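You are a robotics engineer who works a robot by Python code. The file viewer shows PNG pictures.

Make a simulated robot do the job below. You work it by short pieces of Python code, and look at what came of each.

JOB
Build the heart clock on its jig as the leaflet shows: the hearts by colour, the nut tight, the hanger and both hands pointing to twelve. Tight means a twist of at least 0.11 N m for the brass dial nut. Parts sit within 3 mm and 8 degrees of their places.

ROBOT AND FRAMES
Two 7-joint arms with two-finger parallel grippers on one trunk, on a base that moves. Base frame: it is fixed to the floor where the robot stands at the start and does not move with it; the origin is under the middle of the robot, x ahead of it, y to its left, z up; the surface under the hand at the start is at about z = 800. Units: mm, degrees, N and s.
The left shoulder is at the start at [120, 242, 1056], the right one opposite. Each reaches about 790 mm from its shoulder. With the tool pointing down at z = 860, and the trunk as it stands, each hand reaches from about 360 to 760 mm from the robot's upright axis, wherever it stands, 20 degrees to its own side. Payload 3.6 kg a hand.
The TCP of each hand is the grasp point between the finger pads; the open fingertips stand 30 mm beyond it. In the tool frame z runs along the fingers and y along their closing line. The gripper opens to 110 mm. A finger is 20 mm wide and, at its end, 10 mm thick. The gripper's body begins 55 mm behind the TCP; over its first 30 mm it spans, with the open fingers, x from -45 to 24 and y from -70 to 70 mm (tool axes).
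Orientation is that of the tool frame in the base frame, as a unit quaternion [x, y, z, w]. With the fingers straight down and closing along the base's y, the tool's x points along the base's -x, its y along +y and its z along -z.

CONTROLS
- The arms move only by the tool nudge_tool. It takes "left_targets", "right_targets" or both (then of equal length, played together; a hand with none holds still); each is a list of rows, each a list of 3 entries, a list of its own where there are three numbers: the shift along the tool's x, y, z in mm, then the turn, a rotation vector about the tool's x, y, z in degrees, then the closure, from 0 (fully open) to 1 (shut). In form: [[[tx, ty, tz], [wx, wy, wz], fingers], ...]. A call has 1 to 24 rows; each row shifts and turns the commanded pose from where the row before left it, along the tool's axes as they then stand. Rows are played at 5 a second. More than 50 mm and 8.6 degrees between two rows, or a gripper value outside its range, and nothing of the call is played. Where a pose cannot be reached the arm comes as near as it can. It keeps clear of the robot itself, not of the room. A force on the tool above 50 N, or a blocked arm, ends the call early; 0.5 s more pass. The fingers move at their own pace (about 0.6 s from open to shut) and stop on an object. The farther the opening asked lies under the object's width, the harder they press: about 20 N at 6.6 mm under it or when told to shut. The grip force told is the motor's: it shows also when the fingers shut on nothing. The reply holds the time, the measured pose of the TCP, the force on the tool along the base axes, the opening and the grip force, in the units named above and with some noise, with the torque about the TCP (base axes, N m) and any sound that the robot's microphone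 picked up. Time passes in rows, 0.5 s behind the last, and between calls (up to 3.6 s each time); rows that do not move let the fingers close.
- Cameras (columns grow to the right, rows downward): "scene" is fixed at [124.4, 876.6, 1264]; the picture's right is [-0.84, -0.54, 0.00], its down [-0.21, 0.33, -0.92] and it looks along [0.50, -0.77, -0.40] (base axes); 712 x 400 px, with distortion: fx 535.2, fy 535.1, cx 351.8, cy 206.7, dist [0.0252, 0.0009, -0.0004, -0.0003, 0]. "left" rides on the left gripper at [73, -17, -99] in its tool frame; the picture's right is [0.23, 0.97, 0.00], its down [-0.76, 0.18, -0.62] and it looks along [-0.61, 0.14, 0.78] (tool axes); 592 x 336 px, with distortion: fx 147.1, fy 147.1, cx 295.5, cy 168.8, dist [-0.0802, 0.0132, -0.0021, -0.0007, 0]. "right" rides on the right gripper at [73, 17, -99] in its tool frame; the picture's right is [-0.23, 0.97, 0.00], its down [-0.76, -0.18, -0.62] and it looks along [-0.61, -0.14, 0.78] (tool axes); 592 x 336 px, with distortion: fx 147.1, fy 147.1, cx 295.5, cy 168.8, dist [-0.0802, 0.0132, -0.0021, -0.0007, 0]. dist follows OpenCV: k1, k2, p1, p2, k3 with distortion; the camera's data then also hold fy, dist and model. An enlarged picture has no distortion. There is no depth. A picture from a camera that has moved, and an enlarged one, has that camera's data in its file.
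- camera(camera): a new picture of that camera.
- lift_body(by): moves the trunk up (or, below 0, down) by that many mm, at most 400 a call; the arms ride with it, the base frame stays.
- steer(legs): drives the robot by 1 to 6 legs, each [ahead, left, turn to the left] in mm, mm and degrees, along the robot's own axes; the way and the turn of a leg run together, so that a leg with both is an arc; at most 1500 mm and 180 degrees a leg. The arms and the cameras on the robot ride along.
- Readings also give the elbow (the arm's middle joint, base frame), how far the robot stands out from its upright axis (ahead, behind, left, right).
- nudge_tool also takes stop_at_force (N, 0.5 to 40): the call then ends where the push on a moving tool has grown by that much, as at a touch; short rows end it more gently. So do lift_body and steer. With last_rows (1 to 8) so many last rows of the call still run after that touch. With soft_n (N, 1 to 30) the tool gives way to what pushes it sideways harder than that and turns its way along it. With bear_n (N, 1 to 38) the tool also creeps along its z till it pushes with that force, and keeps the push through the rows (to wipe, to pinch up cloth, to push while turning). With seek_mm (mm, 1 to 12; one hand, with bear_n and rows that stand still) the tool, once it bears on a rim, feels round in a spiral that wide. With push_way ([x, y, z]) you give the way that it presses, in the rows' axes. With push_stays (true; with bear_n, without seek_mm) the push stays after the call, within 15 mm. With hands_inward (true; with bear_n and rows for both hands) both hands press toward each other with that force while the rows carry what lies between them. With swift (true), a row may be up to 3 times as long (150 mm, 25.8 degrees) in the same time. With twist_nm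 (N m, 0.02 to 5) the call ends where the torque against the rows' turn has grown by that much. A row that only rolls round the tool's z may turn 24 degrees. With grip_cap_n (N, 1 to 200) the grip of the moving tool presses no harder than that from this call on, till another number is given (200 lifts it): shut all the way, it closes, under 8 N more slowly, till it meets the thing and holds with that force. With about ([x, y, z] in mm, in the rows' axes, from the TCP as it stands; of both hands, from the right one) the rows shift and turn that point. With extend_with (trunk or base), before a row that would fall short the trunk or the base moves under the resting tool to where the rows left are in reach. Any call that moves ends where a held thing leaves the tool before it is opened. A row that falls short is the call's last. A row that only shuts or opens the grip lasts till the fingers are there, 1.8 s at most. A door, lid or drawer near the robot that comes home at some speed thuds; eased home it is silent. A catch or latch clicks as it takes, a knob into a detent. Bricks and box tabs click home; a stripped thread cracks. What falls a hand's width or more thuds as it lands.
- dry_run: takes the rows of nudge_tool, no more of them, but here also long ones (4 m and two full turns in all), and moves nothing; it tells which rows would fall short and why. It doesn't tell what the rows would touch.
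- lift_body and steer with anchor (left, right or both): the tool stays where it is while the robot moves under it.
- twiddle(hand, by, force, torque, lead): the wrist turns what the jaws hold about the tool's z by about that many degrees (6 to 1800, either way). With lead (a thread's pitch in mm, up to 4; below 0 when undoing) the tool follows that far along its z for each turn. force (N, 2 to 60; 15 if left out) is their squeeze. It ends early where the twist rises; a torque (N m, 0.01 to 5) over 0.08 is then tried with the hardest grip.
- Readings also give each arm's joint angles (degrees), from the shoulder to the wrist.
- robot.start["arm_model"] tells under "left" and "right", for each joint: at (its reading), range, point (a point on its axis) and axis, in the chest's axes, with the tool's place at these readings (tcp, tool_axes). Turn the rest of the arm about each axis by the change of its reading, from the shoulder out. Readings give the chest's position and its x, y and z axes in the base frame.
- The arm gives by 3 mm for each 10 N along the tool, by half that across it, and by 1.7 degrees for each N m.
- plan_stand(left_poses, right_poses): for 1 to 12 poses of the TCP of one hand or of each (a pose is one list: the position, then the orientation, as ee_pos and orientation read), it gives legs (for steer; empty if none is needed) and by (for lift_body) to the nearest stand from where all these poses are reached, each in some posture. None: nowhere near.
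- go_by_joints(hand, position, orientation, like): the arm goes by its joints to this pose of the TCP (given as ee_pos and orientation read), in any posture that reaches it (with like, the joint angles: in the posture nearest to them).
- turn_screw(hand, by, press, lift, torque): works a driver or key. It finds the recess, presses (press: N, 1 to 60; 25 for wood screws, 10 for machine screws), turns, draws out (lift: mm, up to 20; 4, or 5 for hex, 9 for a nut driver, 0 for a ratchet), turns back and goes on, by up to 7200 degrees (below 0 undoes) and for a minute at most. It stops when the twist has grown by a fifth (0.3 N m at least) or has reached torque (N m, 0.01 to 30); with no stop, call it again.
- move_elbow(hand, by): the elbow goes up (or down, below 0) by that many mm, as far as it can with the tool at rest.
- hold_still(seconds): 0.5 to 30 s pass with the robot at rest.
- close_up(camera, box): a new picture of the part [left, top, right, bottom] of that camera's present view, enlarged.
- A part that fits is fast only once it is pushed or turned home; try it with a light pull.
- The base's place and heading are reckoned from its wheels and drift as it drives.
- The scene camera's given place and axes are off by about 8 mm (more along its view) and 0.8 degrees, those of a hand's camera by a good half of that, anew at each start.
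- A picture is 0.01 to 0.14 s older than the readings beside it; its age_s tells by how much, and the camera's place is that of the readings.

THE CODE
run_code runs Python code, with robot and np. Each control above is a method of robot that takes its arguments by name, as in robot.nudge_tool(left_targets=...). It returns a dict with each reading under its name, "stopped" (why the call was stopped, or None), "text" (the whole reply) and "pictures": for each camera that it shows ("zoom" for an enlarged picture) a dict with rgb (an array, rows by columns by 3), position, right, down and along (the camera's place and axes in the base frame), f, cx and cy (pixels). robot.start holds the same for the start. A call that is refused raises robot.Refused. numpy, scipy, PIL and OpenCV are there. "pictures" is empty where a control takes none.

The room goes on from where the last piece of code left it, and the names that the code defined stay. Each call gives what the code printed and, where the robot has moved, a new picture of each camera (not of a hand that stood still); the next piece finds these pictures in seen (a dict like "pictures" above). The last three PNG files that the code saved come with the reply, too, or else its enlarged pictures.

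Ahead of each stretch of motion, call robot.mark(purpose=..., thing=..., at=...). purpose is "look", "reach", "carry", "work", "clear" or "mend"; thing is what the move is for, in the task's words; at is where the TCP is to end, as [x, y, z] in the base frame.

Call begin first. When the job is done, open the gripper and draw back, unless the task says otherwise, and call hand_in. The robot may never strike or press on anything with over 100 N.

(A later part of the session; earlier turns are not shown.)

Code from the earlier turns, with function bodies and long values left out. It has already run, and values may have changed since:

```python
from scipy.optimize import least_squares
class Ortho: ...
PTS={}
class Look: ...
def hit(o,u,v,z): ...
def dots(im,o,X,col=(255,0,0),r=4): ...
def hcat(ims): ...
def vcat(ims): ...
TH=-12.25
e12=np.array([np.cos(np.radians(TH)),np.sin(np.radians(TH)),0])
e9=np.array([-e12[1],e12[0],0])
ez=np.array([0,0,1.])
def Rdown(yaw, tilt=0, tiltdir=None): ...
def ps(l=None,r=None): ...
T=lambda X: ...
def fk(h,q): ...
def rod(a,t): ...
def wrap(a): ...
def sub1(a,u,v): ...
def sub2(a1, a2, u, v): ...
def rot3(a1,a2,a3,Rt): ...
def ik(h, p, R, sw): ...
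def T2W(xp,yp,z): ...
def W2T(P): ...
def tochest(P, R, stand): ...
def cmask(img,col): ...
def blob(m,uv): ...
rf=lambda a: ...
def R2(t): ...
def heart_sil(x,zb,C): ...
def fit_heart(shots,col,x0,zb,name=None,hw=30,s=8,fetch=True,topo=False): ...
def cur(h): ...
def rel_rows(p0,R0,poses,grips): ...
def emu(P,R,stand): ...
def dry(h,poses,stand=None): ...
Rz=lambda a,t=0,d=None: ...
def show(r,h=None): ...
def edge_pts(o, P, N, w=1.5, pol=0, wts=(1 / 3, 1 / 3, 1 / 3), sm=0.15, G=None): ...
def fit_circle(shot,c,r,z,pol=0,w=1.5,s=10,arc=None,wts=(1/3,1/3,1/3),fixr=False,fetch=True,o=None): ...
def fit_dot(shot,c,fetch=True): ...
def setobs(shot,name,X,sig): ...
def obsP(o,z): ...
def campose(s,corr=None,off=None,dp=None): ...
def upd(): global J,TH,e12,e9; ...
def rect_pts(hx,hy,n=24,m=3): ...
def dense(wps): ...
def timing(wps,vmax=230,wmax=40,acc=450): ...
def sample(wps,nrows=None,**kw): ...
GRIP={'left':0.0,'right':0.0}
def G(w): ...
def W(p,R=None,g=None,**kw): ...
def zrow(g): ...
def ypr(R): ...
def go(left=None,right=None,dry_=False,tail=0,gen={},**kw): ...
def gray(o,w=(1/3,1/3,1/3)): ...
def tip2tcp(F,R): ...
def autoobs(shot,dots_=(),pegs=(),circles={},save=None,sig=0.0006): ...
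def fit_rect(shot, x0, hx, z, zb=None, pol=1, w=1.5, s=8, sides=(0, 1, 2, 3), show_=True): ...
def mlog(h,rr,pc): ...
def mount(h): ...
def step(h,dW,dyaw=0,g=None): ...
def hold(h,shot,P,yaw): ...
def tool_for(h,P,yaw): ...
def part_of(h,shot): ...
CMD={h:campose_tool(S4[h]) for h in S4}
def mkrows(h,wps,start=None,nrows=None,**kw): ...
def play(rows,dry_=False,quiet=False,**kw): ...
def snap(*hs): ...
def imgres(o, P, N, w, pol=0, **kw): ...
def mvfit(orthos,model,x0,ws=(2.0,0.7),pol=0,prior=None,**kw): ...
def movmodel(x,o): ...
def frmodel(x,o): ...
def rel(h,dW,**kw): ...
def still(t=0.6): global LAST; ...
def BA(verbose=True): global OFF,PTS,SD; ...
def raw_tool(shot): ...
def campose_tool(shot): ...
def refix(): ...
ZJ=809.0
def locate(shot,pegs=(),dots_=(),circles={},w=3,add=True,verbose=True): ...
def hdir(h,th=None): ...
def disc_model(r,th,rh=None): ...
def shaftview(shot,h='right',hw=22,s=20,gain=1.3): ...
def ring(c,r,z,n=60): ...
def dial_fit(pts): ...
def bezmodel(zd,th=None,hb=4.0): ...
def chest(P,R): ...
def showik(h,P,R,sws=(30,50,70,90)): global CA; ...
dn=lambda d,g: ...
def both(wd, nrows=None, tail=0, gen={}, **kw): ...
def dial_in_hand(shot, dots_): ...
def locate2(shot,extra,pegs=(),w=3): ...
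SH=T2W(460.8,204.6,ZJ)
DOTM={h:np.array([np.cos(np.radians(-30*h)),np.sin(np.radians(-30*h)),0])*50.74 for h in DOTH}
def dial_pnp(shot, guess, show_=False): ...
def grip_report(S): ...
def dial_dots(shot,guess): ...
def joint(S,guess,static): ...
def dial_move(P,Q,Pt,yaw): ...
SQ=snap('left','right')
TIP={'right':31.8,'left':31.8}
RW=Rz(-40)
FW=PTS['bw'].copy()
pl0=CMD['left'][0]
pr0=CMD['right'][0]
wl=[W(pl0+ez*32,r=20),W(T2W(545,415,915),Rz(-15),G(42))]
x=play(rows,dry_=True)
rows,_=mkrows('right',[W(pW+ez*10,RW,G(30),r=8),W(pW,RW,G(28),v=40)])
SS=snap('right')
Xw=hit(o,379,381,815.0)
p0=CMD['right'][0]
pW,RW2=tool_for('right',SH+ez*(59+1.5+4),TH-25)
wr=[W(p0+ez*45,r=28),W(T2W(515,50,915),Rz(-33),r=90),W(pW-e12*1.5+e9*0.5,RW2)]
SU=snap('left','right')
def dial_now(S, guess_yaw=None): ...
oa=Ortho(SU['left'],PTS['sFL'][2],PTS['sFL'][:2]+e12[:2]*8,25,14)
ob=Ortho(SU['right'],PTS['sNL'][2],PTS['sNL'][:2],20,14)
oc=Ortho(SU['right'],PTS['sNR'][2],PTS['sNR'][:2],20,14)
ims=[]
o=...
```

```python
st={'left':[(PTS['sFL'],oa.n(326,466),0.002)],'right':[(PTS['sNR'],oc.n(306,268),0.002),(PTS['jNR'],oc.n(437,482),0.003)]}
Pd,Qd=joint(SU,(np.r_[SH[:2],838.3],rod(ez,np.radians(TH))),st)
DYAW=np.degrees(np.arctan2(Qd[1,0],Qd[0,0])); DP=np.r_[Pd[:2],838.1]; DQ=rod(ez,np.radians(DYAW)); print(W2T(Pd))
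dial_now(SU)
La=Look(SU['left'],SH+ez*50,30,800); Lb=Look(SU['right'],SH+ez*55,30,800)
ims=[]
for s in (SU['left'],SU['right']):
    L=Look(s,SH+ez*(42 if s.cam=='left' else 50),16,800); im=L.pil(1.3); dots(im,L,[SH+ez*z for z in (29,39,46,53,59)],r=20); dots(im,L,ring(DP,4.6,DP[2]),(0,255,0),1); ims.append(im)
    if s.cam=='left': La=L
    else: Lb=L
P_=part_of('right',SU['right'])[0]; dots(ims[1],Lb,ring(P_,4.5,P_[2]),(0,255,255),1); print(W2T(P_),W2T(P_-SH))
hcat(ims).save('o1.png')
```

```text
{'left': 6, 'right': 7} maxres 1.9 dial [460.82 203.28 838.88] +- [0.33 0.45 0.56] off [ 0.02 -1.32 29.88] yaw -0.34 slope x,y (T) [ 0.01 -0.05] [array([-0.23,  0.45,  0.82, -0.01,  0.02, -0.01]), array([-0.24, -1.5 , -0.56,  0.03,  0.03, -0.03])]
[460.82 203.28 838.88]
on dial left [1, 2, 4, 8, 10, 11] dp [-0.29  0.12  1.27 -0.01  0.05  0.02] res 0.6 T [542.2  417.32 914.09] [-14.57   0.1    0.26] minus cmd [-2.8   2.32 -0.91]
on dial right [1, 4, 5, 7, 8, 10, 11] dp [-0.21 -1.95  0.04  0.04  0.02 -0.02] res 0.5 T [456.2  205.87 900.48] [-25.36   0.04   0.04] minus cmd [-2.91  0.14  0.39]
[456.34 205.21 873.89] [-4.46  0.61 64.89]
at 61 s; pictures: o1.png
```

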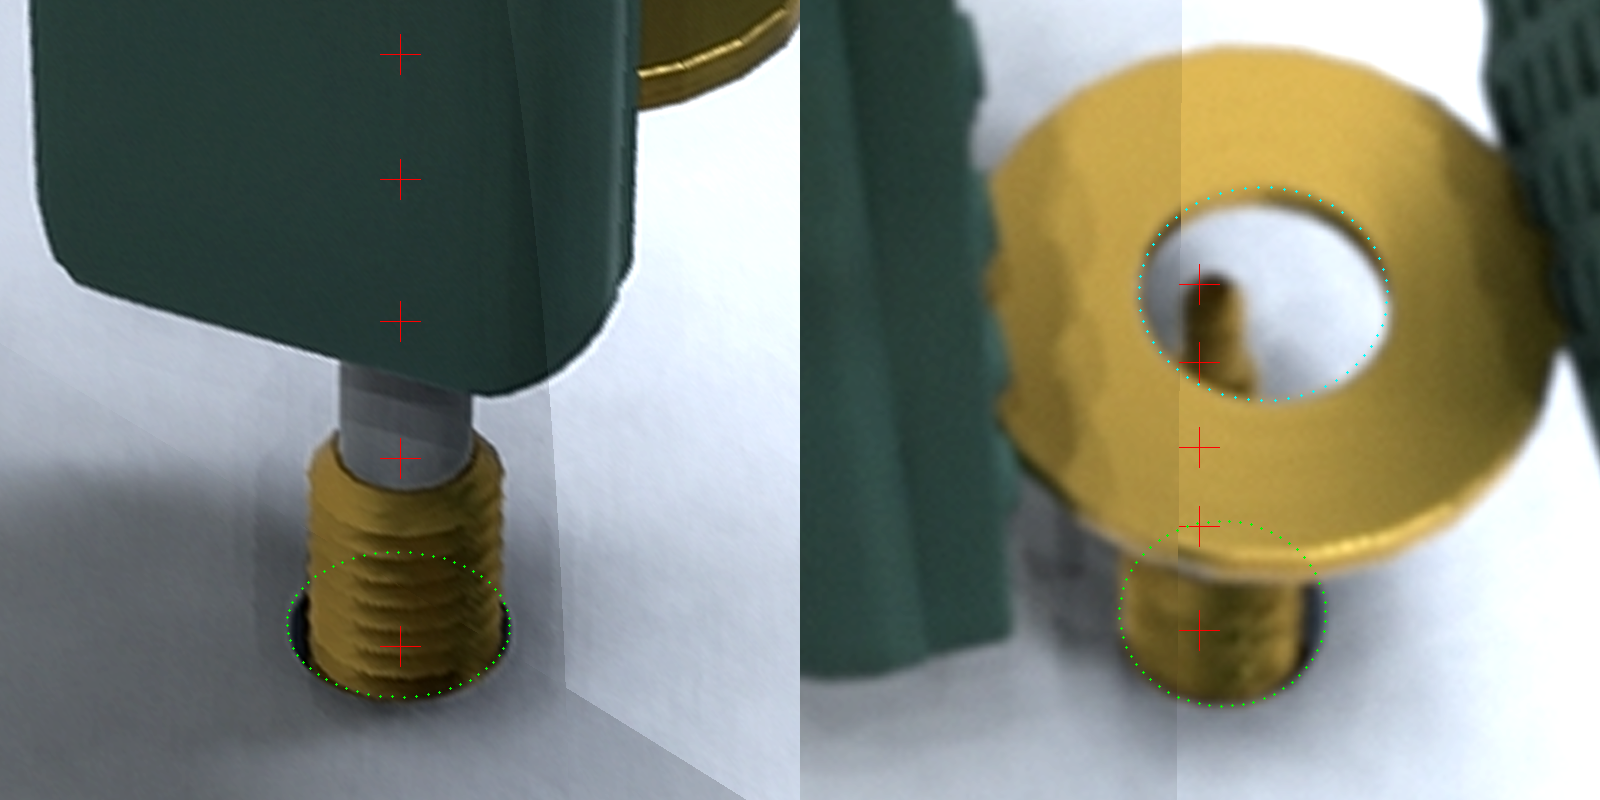

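```python
SH=T2W(460.6,204.05,ZJ)
CMD['right']=campose_tool(SU['right']); d=np.r_[(SH-P_)[:2],0]*0.92
r=go(None,[rel('right',d-ez*2.5,r=2),rel('right',d-ez*21.5,v=35)],tail=1)
SV=snap('left','right'); dial_now(SV); CMD['right']=campose_tool(SV['right'])
def two_views(S,z,P_=None,rad=4.5,hw=16):
    ims=[];Ls={}
    for h in S:
        L=Look(S[h],SH+ez*(z-ZJ),hw,800); im=L.pil(1.3); dots(im,L,[SH+ez*zz for zz in (29,39,46,53,59)],r=12); ims.append(im); Ls[h]=L
        if P_ is not None: dots(im,L,ring(P_,rad,P_[2]),(0,255,255),1)
    hcat(ims).save('o1.png'); return Ls
P_=part_of('right',SV['right'])[0]; print(W2T(P_),W2T(P_-SH)); Ls=two_views(SV,853,P_)
```

```text
[5 rows] t=62.4 stopped=None {"right joints allow a turn about the tool's z of": [290.0, -90.0]}
   right T [461.9  204.35 878.9 ] ypr [-25.22  -0.     0.  ] F [0.0, -0.5, -0.8] M [0.0, -0.01, -0.03] w 20.7 gf 19.5 q [114, 31, -94, 132, -117, 103, -86]
snap left T [541.42 417.53 914.98] [-14.57   0.1    0.2 ] minus cmd [-3.58  2.53 -0.02] [ 0.14 -0.18  0.43] age 0.134
snap right T [461.88 203.82 879.29] [-25.36  -0.    -0.04] minus cmd [ 1.76 -0.98  0.31] [-0.04  0.08  0.  ] age 0.133
on dial left [1, 4, 8, 10, 11] dp [-0.17  0.13  1.22 -0.01  0.04  0.02] res 0.6 T [542.29 417.43 914.11] [-14.57   0.1    0.25] minus cmd [-2.71  2.43 -0.89]
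on dial right [1, 2, 4, 5, 7, 8, 10, 11] dp [-0.34  0.13 -0.29  0.03  0.02  0.08] res 50.8 T [461.59 203.68 879.56] [-25.41  -0.02   0.03] minus cmd [ 1.47 -1.13  0.58]
[461.7  203.02 852.97] [ 1.1  -1.03 43.97]
at 62 s; pictures: scene, right, o1.png
```

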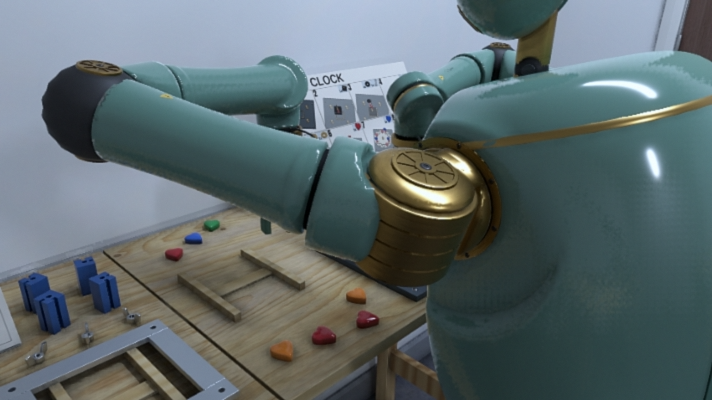

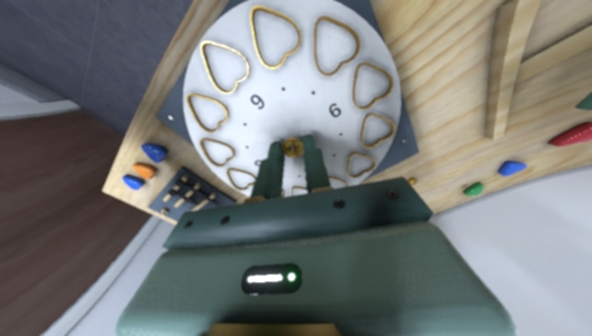

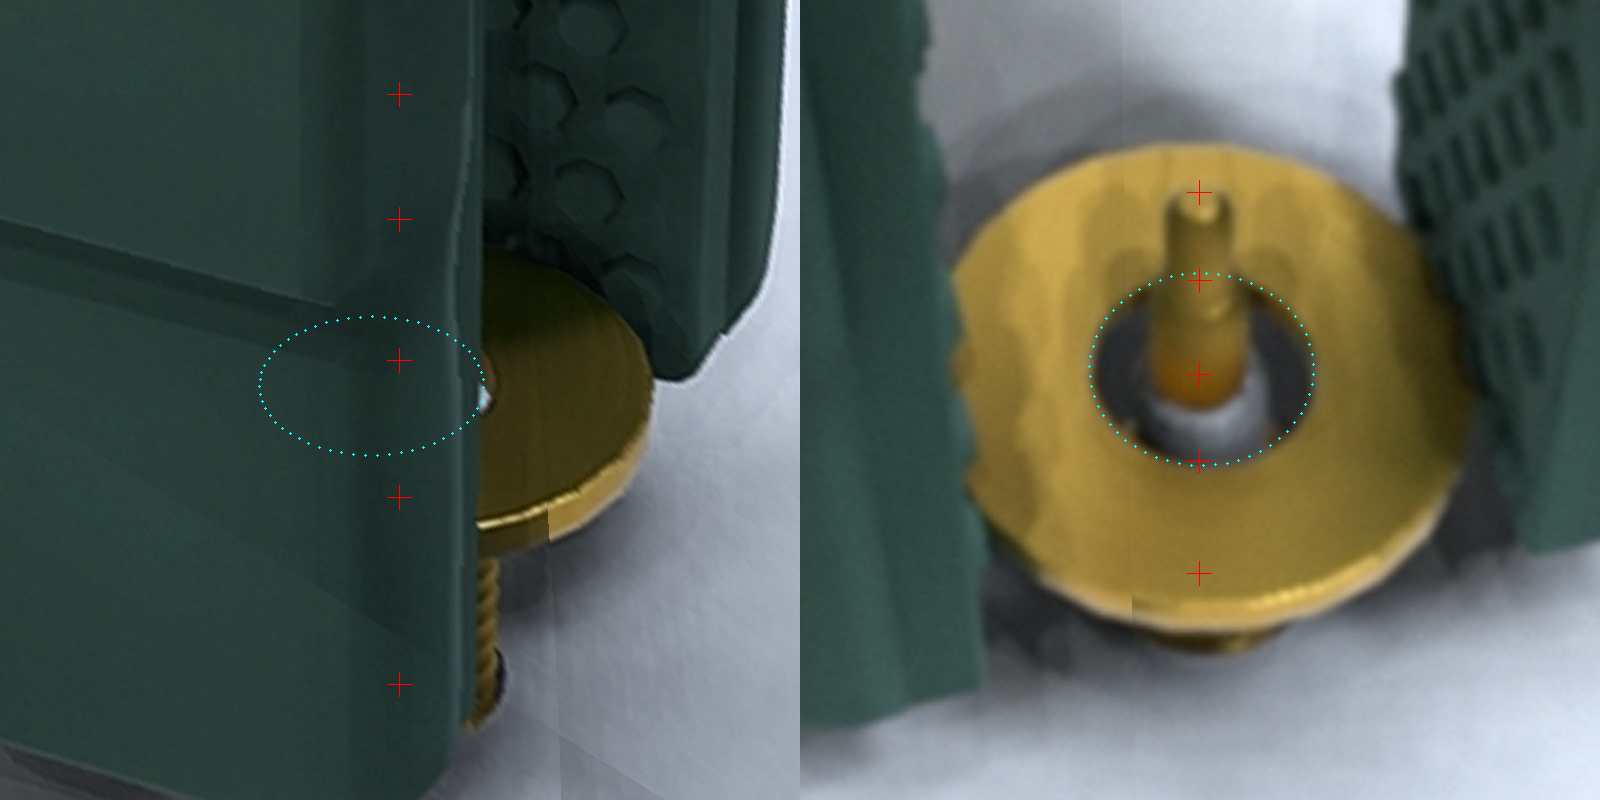

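```python
def dial_now(S,verbose=True):
    for h in S:
        dd=dial_dots(S[h],(DP,DQ))
        while True:
            def res(dp):
                C,R=campose(S[h],dp=dp); r=[dp/np.array([.8]*3+[.1]*3)]
                for k,d in dd: q=R@(DP+DQ@DOTM[k]-C); r.append((q/np.linalg.norm(q)-d)/0.0006)
                return np.concatenate(r)
            f=least_squares(res,np.zeros(6),loss='soft_l1',f_scale=2); e=np.linalg.norm(f.fun[6:].reshape(-1,3),axis=1)
            if len(dd)>2 and e.max()>3: dd.pop(int(e.argmax()))
            else: break
        S[h].dp=f.x; p,R=campose_tool(S[h])
        if verbose: print('on dial',h,[k for k,_ in dd],'dp',f.x,'res',e.max().round(1) if dd else None,'T',W2T(p),ypr(R),'minus cmd',W2T(p-CMD[h][0]))
dial_now({'right':SV['right']}); CMD['right']=campose_tool(SV['right']); print(W2T(part_of('right',SV['right'])[0]-SH))
d=-e12*0.7+e9*0.55
robot.mark(purpose='carry',thing='brass washer',at=(CMD['right'][0]+d-ez*9).tolist())
r=play({'right':[step('right',d-ez*0.8),step('right',-ez*2),step('right',-ez*2),step('right',-ez*2.5),step('right',-ez*2.2),step('right',-ez*1.5)]},stop_at_force=4)
SW=snap('left','right'); dial_now(SW); CMD['right']=campose_tool(SW['right'])
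P_=part_of('right',SW['right'])[0]; print(W2T(P_),W2T(P_-SH)); Ls=two_views(SW,846,P_,hw=20)
```

```text
on dial right [1, 4, 5, 7, 8, 10, 11] dp [-0.3   0.02 -0.33 -0.02  0.03  0.03] res 0.6 T [461.61 203.74 879.59] [-25.36   0.02  -0.  ] minus cmd [0.02 0.06 0.03]
[ 1.14 -0.99 44.  ]
[6 rows] t=63.8 stopped=stopped in row 4 (right hand): the force on the tool changed by as much as was asked; the commanded pose now lies on the row's line, as far along as the tool got {"right joints allow a turn about the tool's z of": [290.0, -90.0], 'stopped in row 4 (right hand)': "the force on the tool changed by as much as was asked; the commanded pose now lies on the row's line, as far along as the tool got"}
   right T [461.16 203.98 876.9 ] ypr [-25.22   0.07   0.15] F [-0.1, 0.0, -0.5] M [-0.01, -0.01, 0.0] w 20.7 gf 19.9 q [114, 31, -95, 132, -118, 103, -86]
snap left T [541.44 417.59 914.98] [-14.58   0.11   0.21] minus cmd [-3.56  2.59 -0.02] [ 0.14 -0.19  0.42] age 0.105
snap right T [462.84 204.7  875.87] [-25.39   0.     0.1 ] minus cmd [ 1.68  0.71 -1.03] [ 0.01  0.08 -0.17] age 0.138
on dial left [1, 4, 8, 10, 11] dp [-0.37  0.01  1.02 -0.    0.04  0.02] res 0.6 T [542.06 417.33 914.21] [-14.57   0.1    0.25] minus cmd [-2.94  2.33 -0.79]
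on dial right [1, 4, 5, 7, 8, 10, 11] dp [-0.82 -0.35 -0.11 -0.03  0.01 -0.04] res 0.7 T [462.12 204.26 875.77] [-25.35   0.02   0.09] minus cmd [ 0.95  0.27 -1.13]
[462.26 203.62 849.18] [ 1.66 -0.43 40.18]
at 64 s; pictures: scene, o1.png
```

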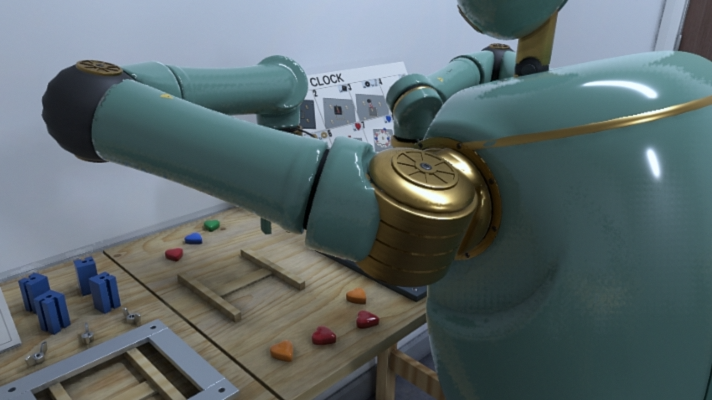

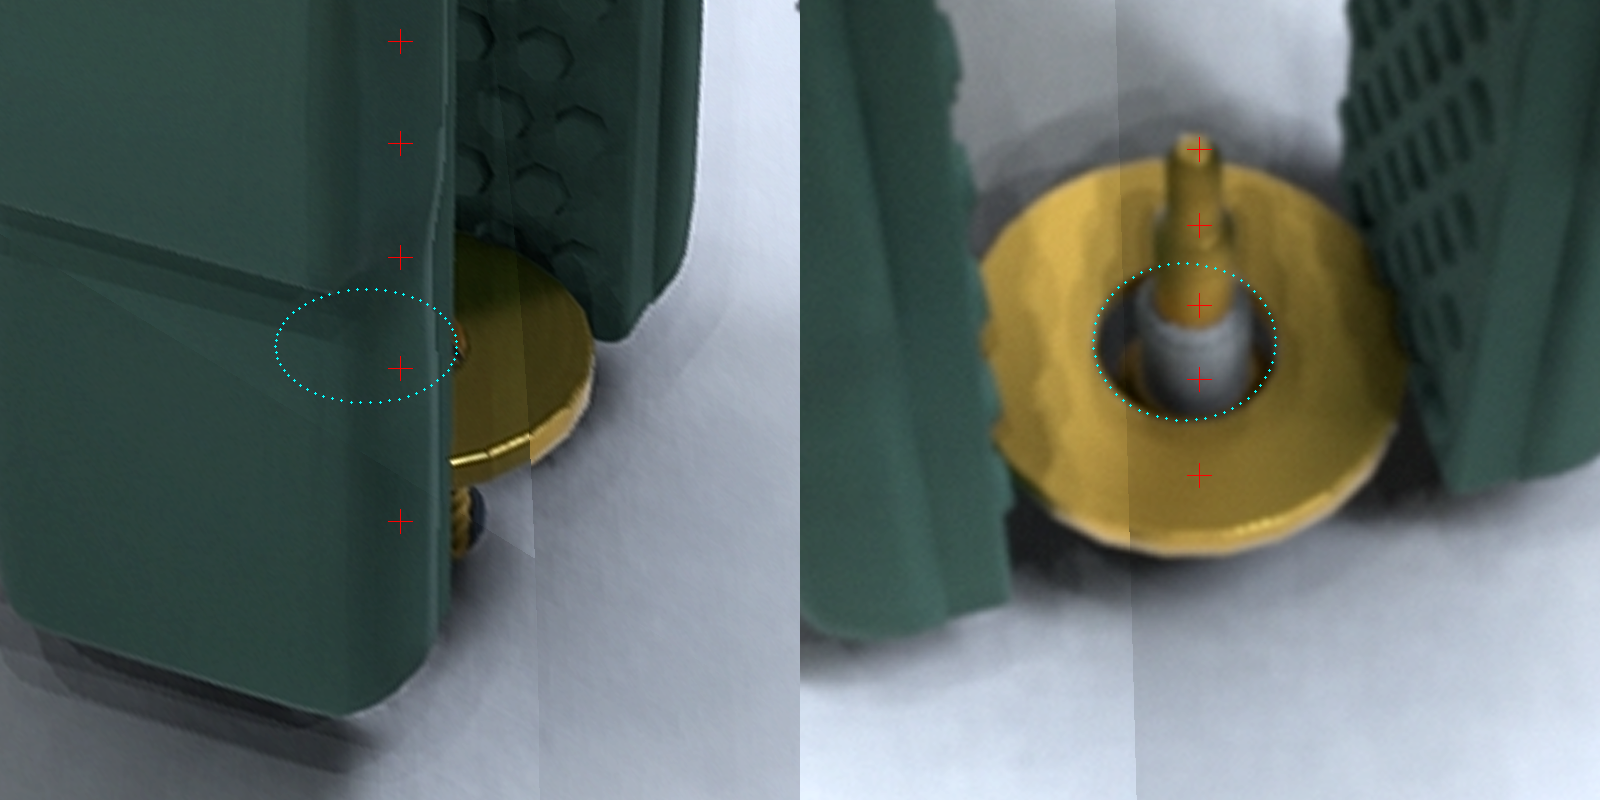

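```python
r=play({'right':[step('right',-e12*0.5),step('right',-e12*0.5),step('right',-e12*0.3)]+[zrow(1)]*3},bear_n=3)
SW=snap('left','right'); dial_now(SW); CMD['right']=campose_tool(SW['right'])
P_=part_of('right',SW['right'])[0]; print(W2T(P_),W2T(P_-SH),'tip',CMD['right'][0][2]-838.1); Ls=two_views(SW,846,P_,hw=20)
```

```text
[6 rows] t=65.2 stopped=None {"right joints allow a turn about the tool's z of": [290.0, -90.0]}
   right T [460.89 202.9  871.  ] ypr [-25.22   0.07   0.15] F [-0.4, 0.0, -0.2] M [0.0, -0.06, 0.01] w 20.7 gf 20.0 q [114, 31, -95, 132, -118, 102, -85]
snap left T [541.37 417.58 915.01] [-14.58   0.11   0.21] minus cmd [-3.63  2.58  0.01] [ 0.13 -0.19  0.42] age 0.12
snap right T [462.1  204.41 870.48] [-25.24   0.06   0.08] minus cmd [ 1.21  1.51 -0.52] [-0.05  0.05 -0.02] age 0.119
on dial left [1, 4, 8, 10, 11] dp [-0.43  0.09  1.09 -0.01  0.04  0.02] res 0.7 T [542.13 417.26 914.24] [-14.57   0.11   0.25] minus cmd [-2.87  2.26 -0.76]
on dial right [1, 4, 5, 7, 8, 10, 11] dp [-0.99 -0.49 -1.02 -0.01 -0.02  0.05] res 0.5 T [460.68 204.23 870.98] [-25.29   0.08   0.09] minus cmd [-0.21  1.33 -0.02]
[460.84 203.58 844.39] [ 0.24 -0.47 35.39] tip 32.87751460853531
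at 65 s; pictures: scene, right, o1.png
```

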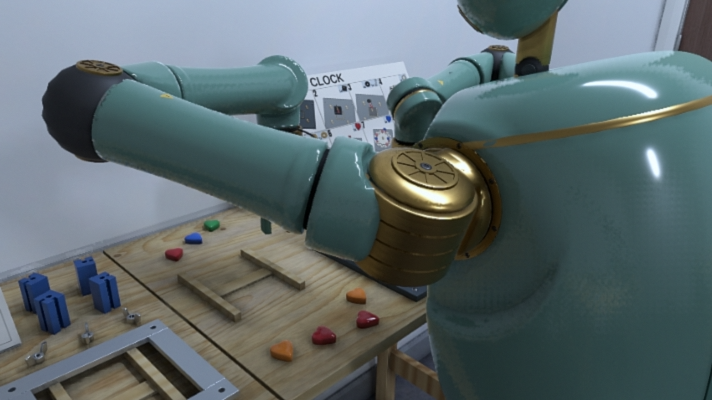

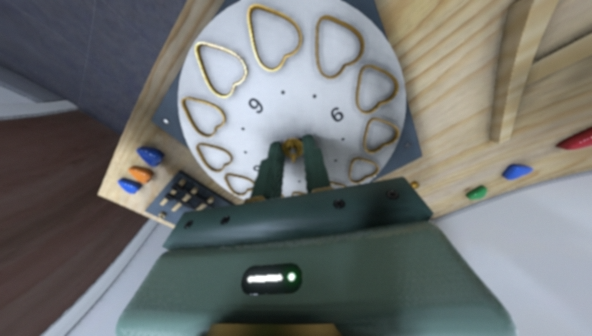

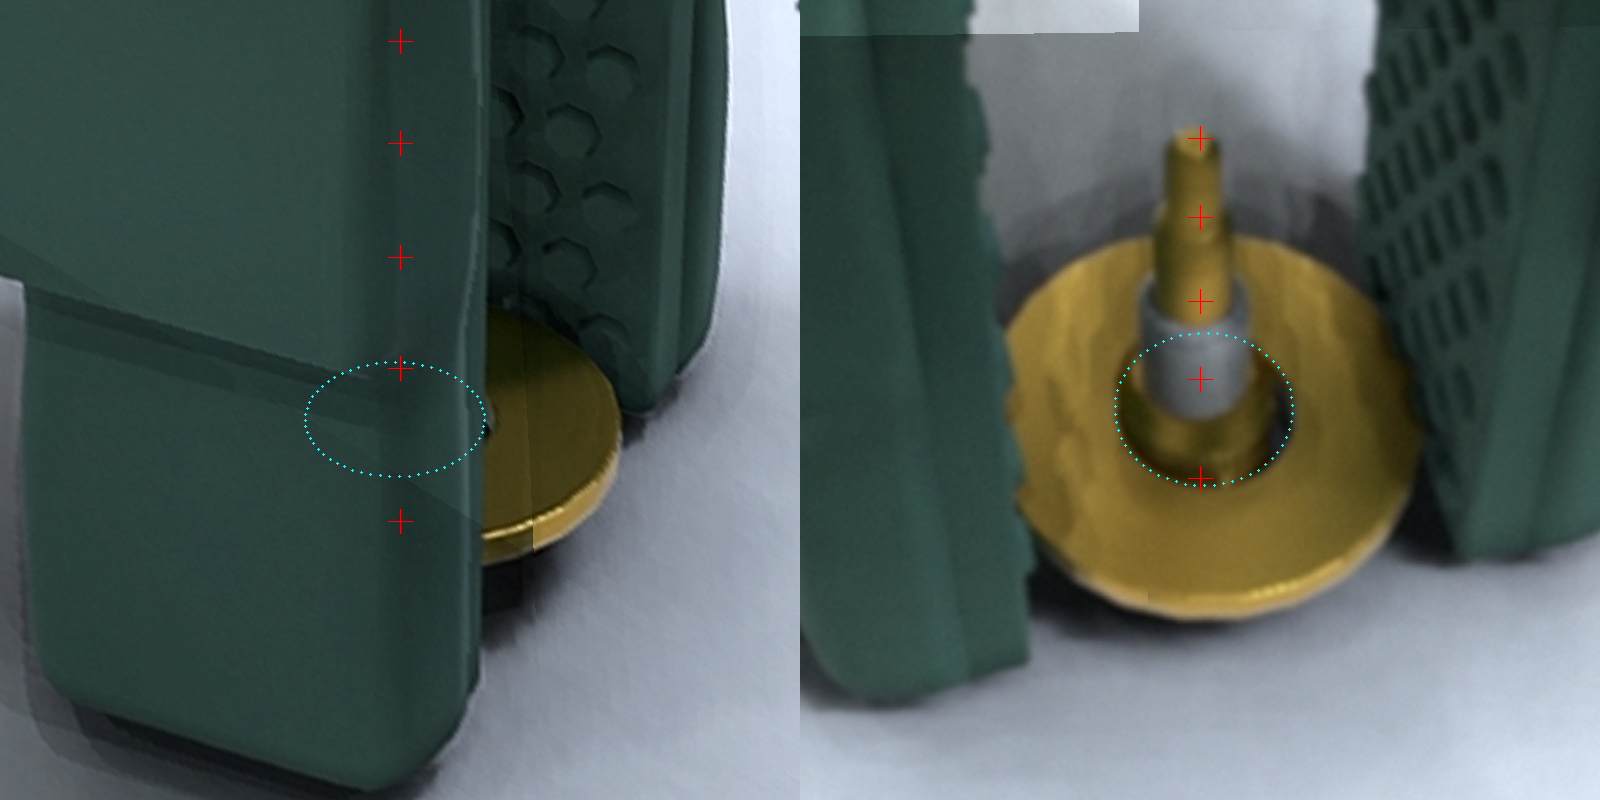

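```python
RN=Rdown(-60.5); print(W2T(PTS['nut']))
pN=np.r_[PTS['nut'][:2],832.4]
p0=CMD['right'][0]
rows=[zrow(G(31))]; GRIP['right']=G(31)
wr=[W(p0+ez*50,None,G(32),r=15),W(T2W(520,50,915),Rz(-36),G(35),r=80),W(pN+ez*24,RN,G(36))]
rows={'right':rows+mkrows('right',wr)[0]+[zrow(G(36))]*2}
x=play(rows,dry_=True)
if 'every row' in x['text']:
    robot.mark(purpose='reach',thing='brass dial nut',at=wr[-1]['p'].tolist())
    r=play(rows)
    SX=snap('left','right'); dial_now({'left':SX['left']})
    on=Ortho(SX['right'],PTS['nut'][2],PTS['nut'][:2],25,16); im=on.pil(None,1.1); dots(im,on,PTS['nut'])
    o2=Ortho(SX['right'],PTS['tFL'][2],PTS['tFL'][:2],12.5,16); im2=o2.pil(None,1.1); dots(im2,o2,PTS['tFL'])
    o3=Ortho(SX['right'],PTS['tFR'][2],PTS['tFR'][:2],12.5,16); im3=o3.pil(None,1.1); dots(im3,o3,PTS['tFR'])
    L=Look(SX['left'],SH+ez*40,22,800); im4=L.pil(1.3); dots(im4,L,[SH+ez*zz for zz in (29,39,46,53,59)],r=12); dots(im4,L,ring(SH,11,839.6),(0,255,255),1)
    hcat([im,vcat([im2,im3]),im4]).save('o1.png')
```

```text
[551.56 -82.9  805.25]
14 rows: every row is in reach
[14 rows] t=68.4 stopped=None {"right joints allow a turn about the tool's z of": [300.0, -50.0]}
   right T [550.32 -83.76 854.1 ] ypr [-48.19   0.1    0.06] F [0.4, -0.1, -0.4] M [-0.02, -0.03, 0.0] w 35.0 gf 0.2 q [118, 76, -104, 116, -122, 104, -124]
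snap left T [541.45 417.42 915.02] [-14.58   0.11   0.22] minus cmd [-3.55  2.42  0.02] [ 0.14 -0.2   0.42] age 0.116
snap right T [550.44 -81.83 854.49] [-48.12   0.05  -0.09] minus cmd [-1.12  1.07 -1.91] [-0.09  0.05  0.15] age 0.114
on dial left [1, 2, 4, 8, 10, 11] dp [-0.25  0.08  1.09 -0.    0.04  0.02] res 0.5 T [542.23 417.27 914.22] [-14.57   0.11   0.27] minus cmd [-2.77  2.27 -0.78]
at 68 s; pictures: scene, right, o1.png
```

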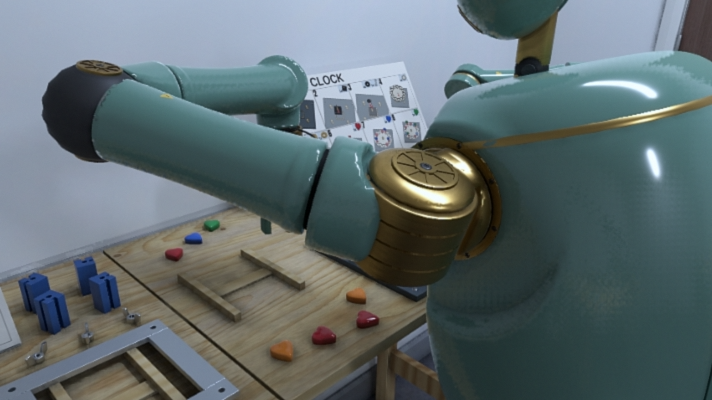

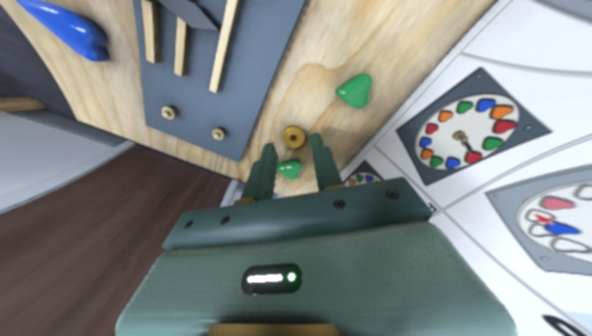

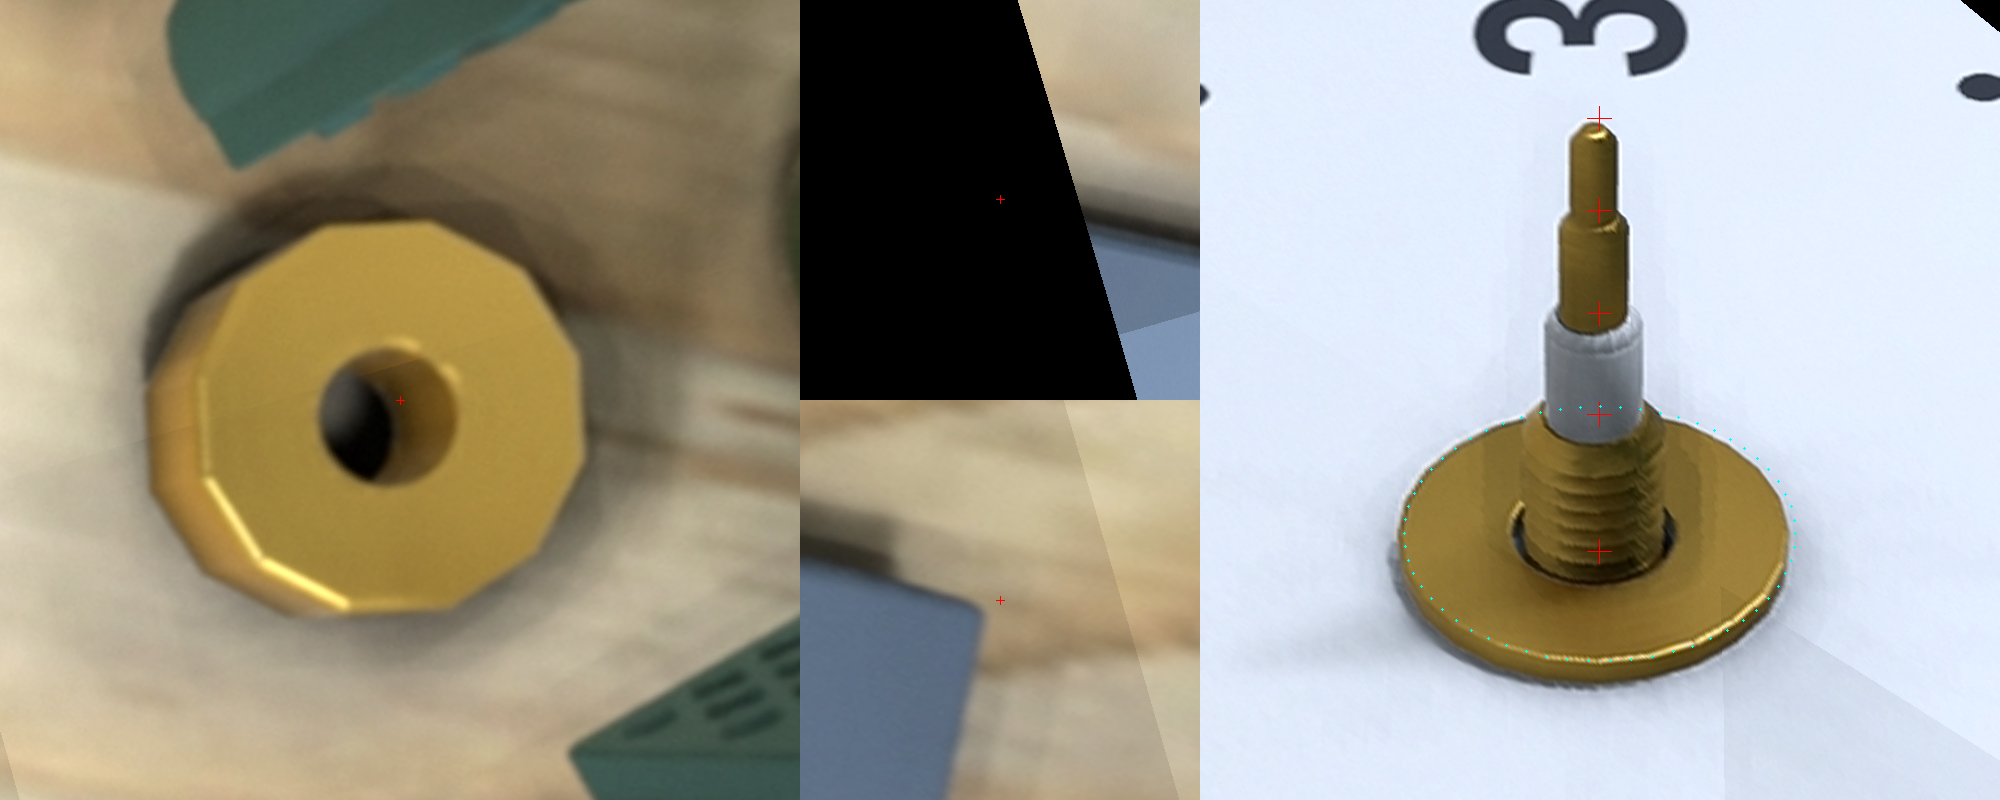

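```python
SH=T2W(460.9,204.35,ZJ)
Xn=hit(on,388,417,805.3); RN=Rdown(-57.2); CMD['right']=campose_tool(SX['right'])
pN=np.r_[Xn[:2],832.0]
robot.mark(purpose='reach',thing='brass dial nut',at=pN.tolist())
rows,_=mkrows('right',[W(pN+ez*10,RN,G(33),r=8),W(pN,RN,G(31),v=30)])
r=play({'right':rows+[zrow(G(31)),zrow(1)]})
SY=snap('right')
on=Ortho(SY['right'],805.3,Xn[:2],25,16); im=on.pil(None,1.1); dots(im,on,Xn); im.save('o1.png')
```

```text
[6 rows] t=70.1 stopped=None {"right joints allow a turn about the tool's z of": [300.0, -50.0]}
   right T [551.72 -83.15 833.2 ] ypr [-45.42  -0.06   0.1 ] F [-0.5, -0.2, -0.6] M [-0.02, 0.0, -0.03] w 24.0 gf 20.2 q [115, 76, -105, 115, -122, 99, -125]
snap right T [553.76 -82.79 833.8 ] [-45.38  -0.04   0.15] minus cmd [ 3.41 -0.42  1.8 ] [ 0.12 -0.1  -0.4 ] age 0.122
at 70 s; pictures: scene, right, o1.png
```

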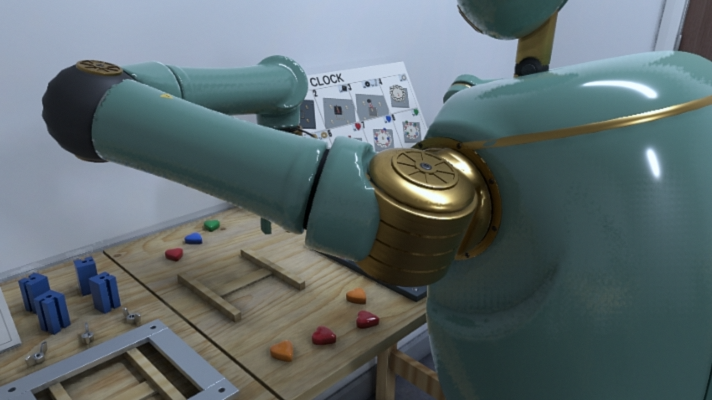

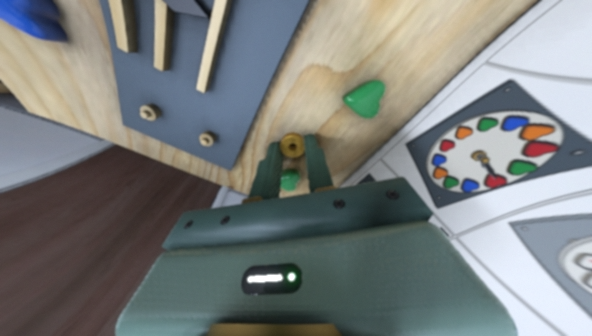

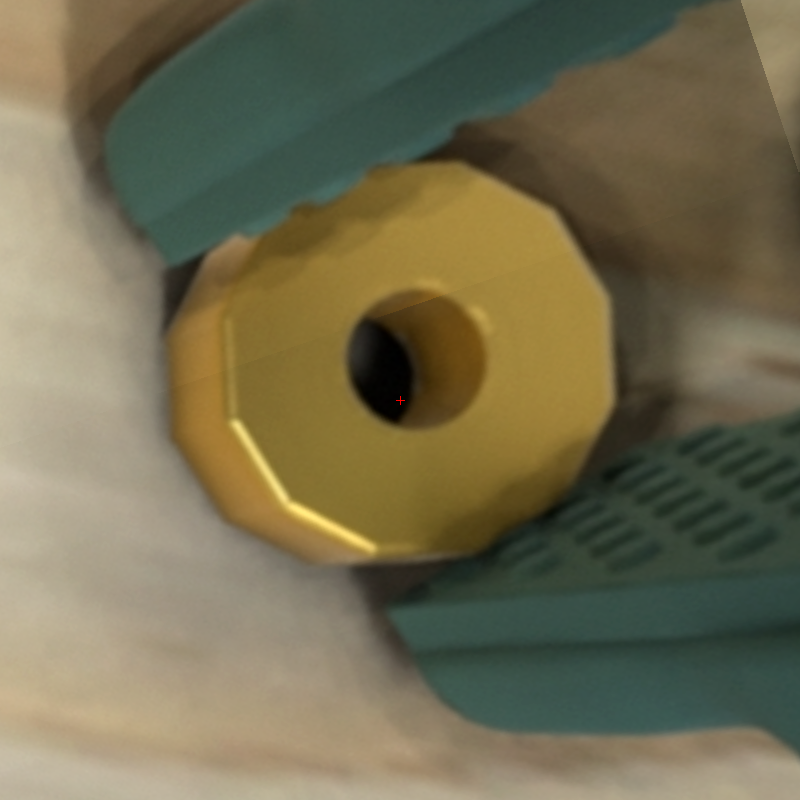

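```python
Xn=hit(on,417,359,806.3); hold('right',SY['right'],Xn,-57.2)
p,R=campose_tool(SY['right']); CMD['right']=((p+cur('right')[0])/2,R); p0=CMD['right'][0]
pN,RN2=tool_for('right',SH+ez*(59+7.5+4),TH-25)
wr=[W(p0+ez*55,r=35),W(T2W(520,70,920),Rz(-33),r=80),W(pN,RN2)]
robot.mark(purpose='carry',thing='brass dial nut',at=pN.tolist())
r=go(None,wr,tail=2)
SZ_=snap('left','right'); dial_now(SZ_); CMD['right']=campose_tool(SZ_['right'])
P_=part_of('right',SZ_['right'])[0]; print(W2T(P_),W2T(P_-SH)); Ls=two_views(SZ_,866,P_,rad=4.35,hw=24)
```

```text
held right [ 0.96 -0.46 27.5 ]
[13 rows] t=73.0 stopped=None {"right joints allow a turn about the tool's z of": [290.0, -90.0]}
   right T [456.35 203.04 908.6 ] ypr [-25.12  -0.25   0.04] F [-0.6, 1.0, -0.1] M [0.01, 0.03, -0.01] w 24.0 gf 20.1 q [118, 31, -90, 133, -112, 106, -87]
snap left T [541.55 417.65 915.  ] [-14.58   0.11   0.21] minus cmd [-3.45  2.65  0.  ] [ 0.14 -0.2   0.42] age 0.119
snap right T [457.37 204.76 908.85] [-25.01  -0.23   0.17] minus cmd [-4.58  0.48  1.86] [0.13 0.14 0.4 ] age 0.118
on dial left [1, 2, 4, 8, 10, 11] dp [-0.39  0.04  1.07 -0.    0.04  0.03] res 0.6 T [542.26 417.37 914.19] [-14.58   0.1    0.26] minus cmd [-2.74  2.37 -0.81]
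on dial right [1, 4, 5, 7, 8, 10, 11] dp [-0.89 -1.18  1.28  0.03 -0.04  0.02] res 0.4 T [456.62 204.11 907.07] [-25.05  -0.27   0.16] minus cmd [-5.34 -0.16  0.07]
[455.47 204.23 879.58] [-5.43 -0.12 70.58]
at 73 s; pictures: scene, right, o1.png
```

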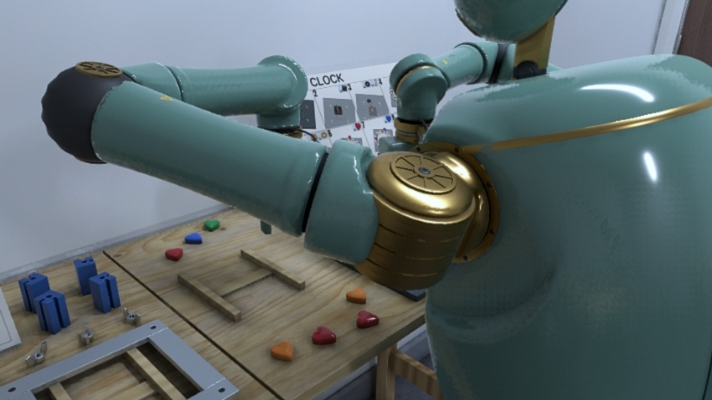

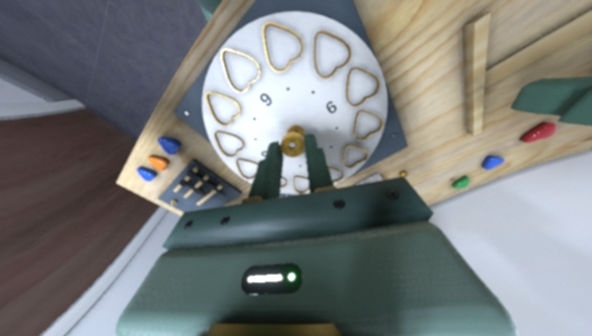

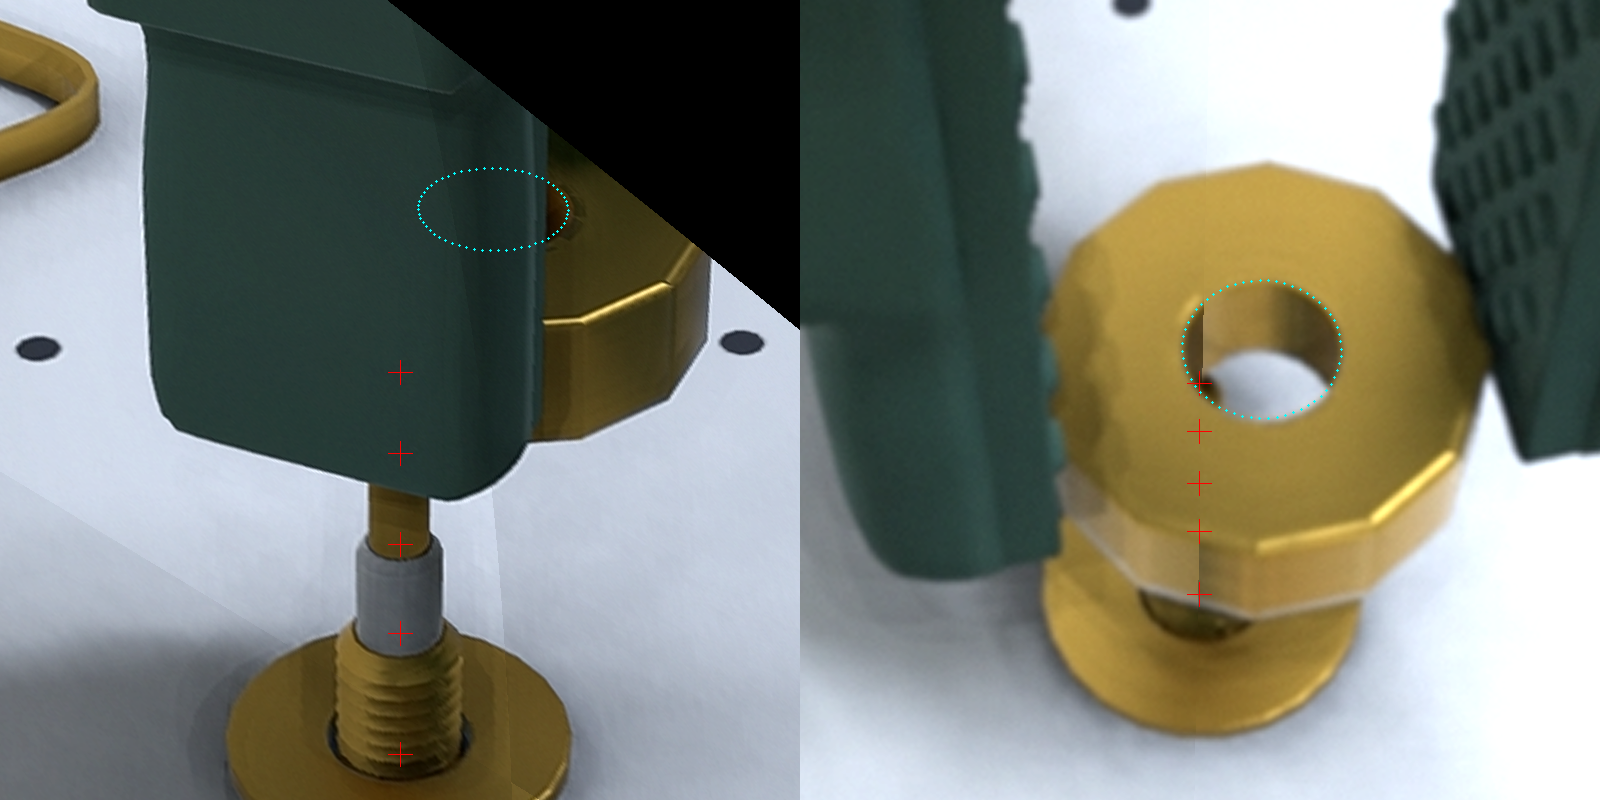

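```python
d=e12*4.5+e9*0.8
r=go(None,[rel('right',d-ez*1.5,r=1.5),rel('right',d-ez*21.3,v=30)],tail=1)
T1=snap('left','right'); dial_now(T1); CMD['right']=campose_tool(T1['right'])
P_=part_of('right',T1['right'])[0]; print(W2T(P_),W2T(P_-SH)); Ls=two_views(T1,855,P_,rad=4.35,hw=20)
```

```text
[6 rows] t=74.6 stopped=None {"right joints allow a turn about the tool's z of": [290.0, -90.0]}
   right T [463.51 203.06 887.1 ] ypr [-25.12  -0.25   0.04] F [0.5, -0.4, -1.1] M [-0.01, -0.05, -0.01] w 24.0 gf 19.5 q [116, 31, -93, 132, -115, 104, -87]
snap left T [541.52 417.54 915.01] [-14.58   0.12   0.22] minus cmd [-3.48  2.54  0.01] [ 0.14 -0.21  0.42] age 0.117
snap right T [465.37 204.07 887.09] [-25.1   -0.14   0.11] minus cmd [ 4.26 -0.84  1.32] [-0.12 -0.07 -0.05] age 0.116
on dial left [1, 4, 8, 10, 11] dp [-0.25  0.08  1.15 -0.    0.04  0.01] res 0.6 T [542.3  417.4  914.18] [-14.57   0.11   0.26] minus cmd [-2.7   2.4  -0.82]
on dial right [1, 4, 5, 7, 8, 10, 11] dp [-0.42 -2.27 -0.46  0.04 -0.01 -0.01] res 0.5 T [463.42 205.05 885.98] [-25.1   -0.18   0.1 ] minus cmd [2.31 0.14 0.21]
[462.3  205.12 858.48] [ 1.4   0.77 49.48]
at 75 s; pictures: scene, right, o1.png
```

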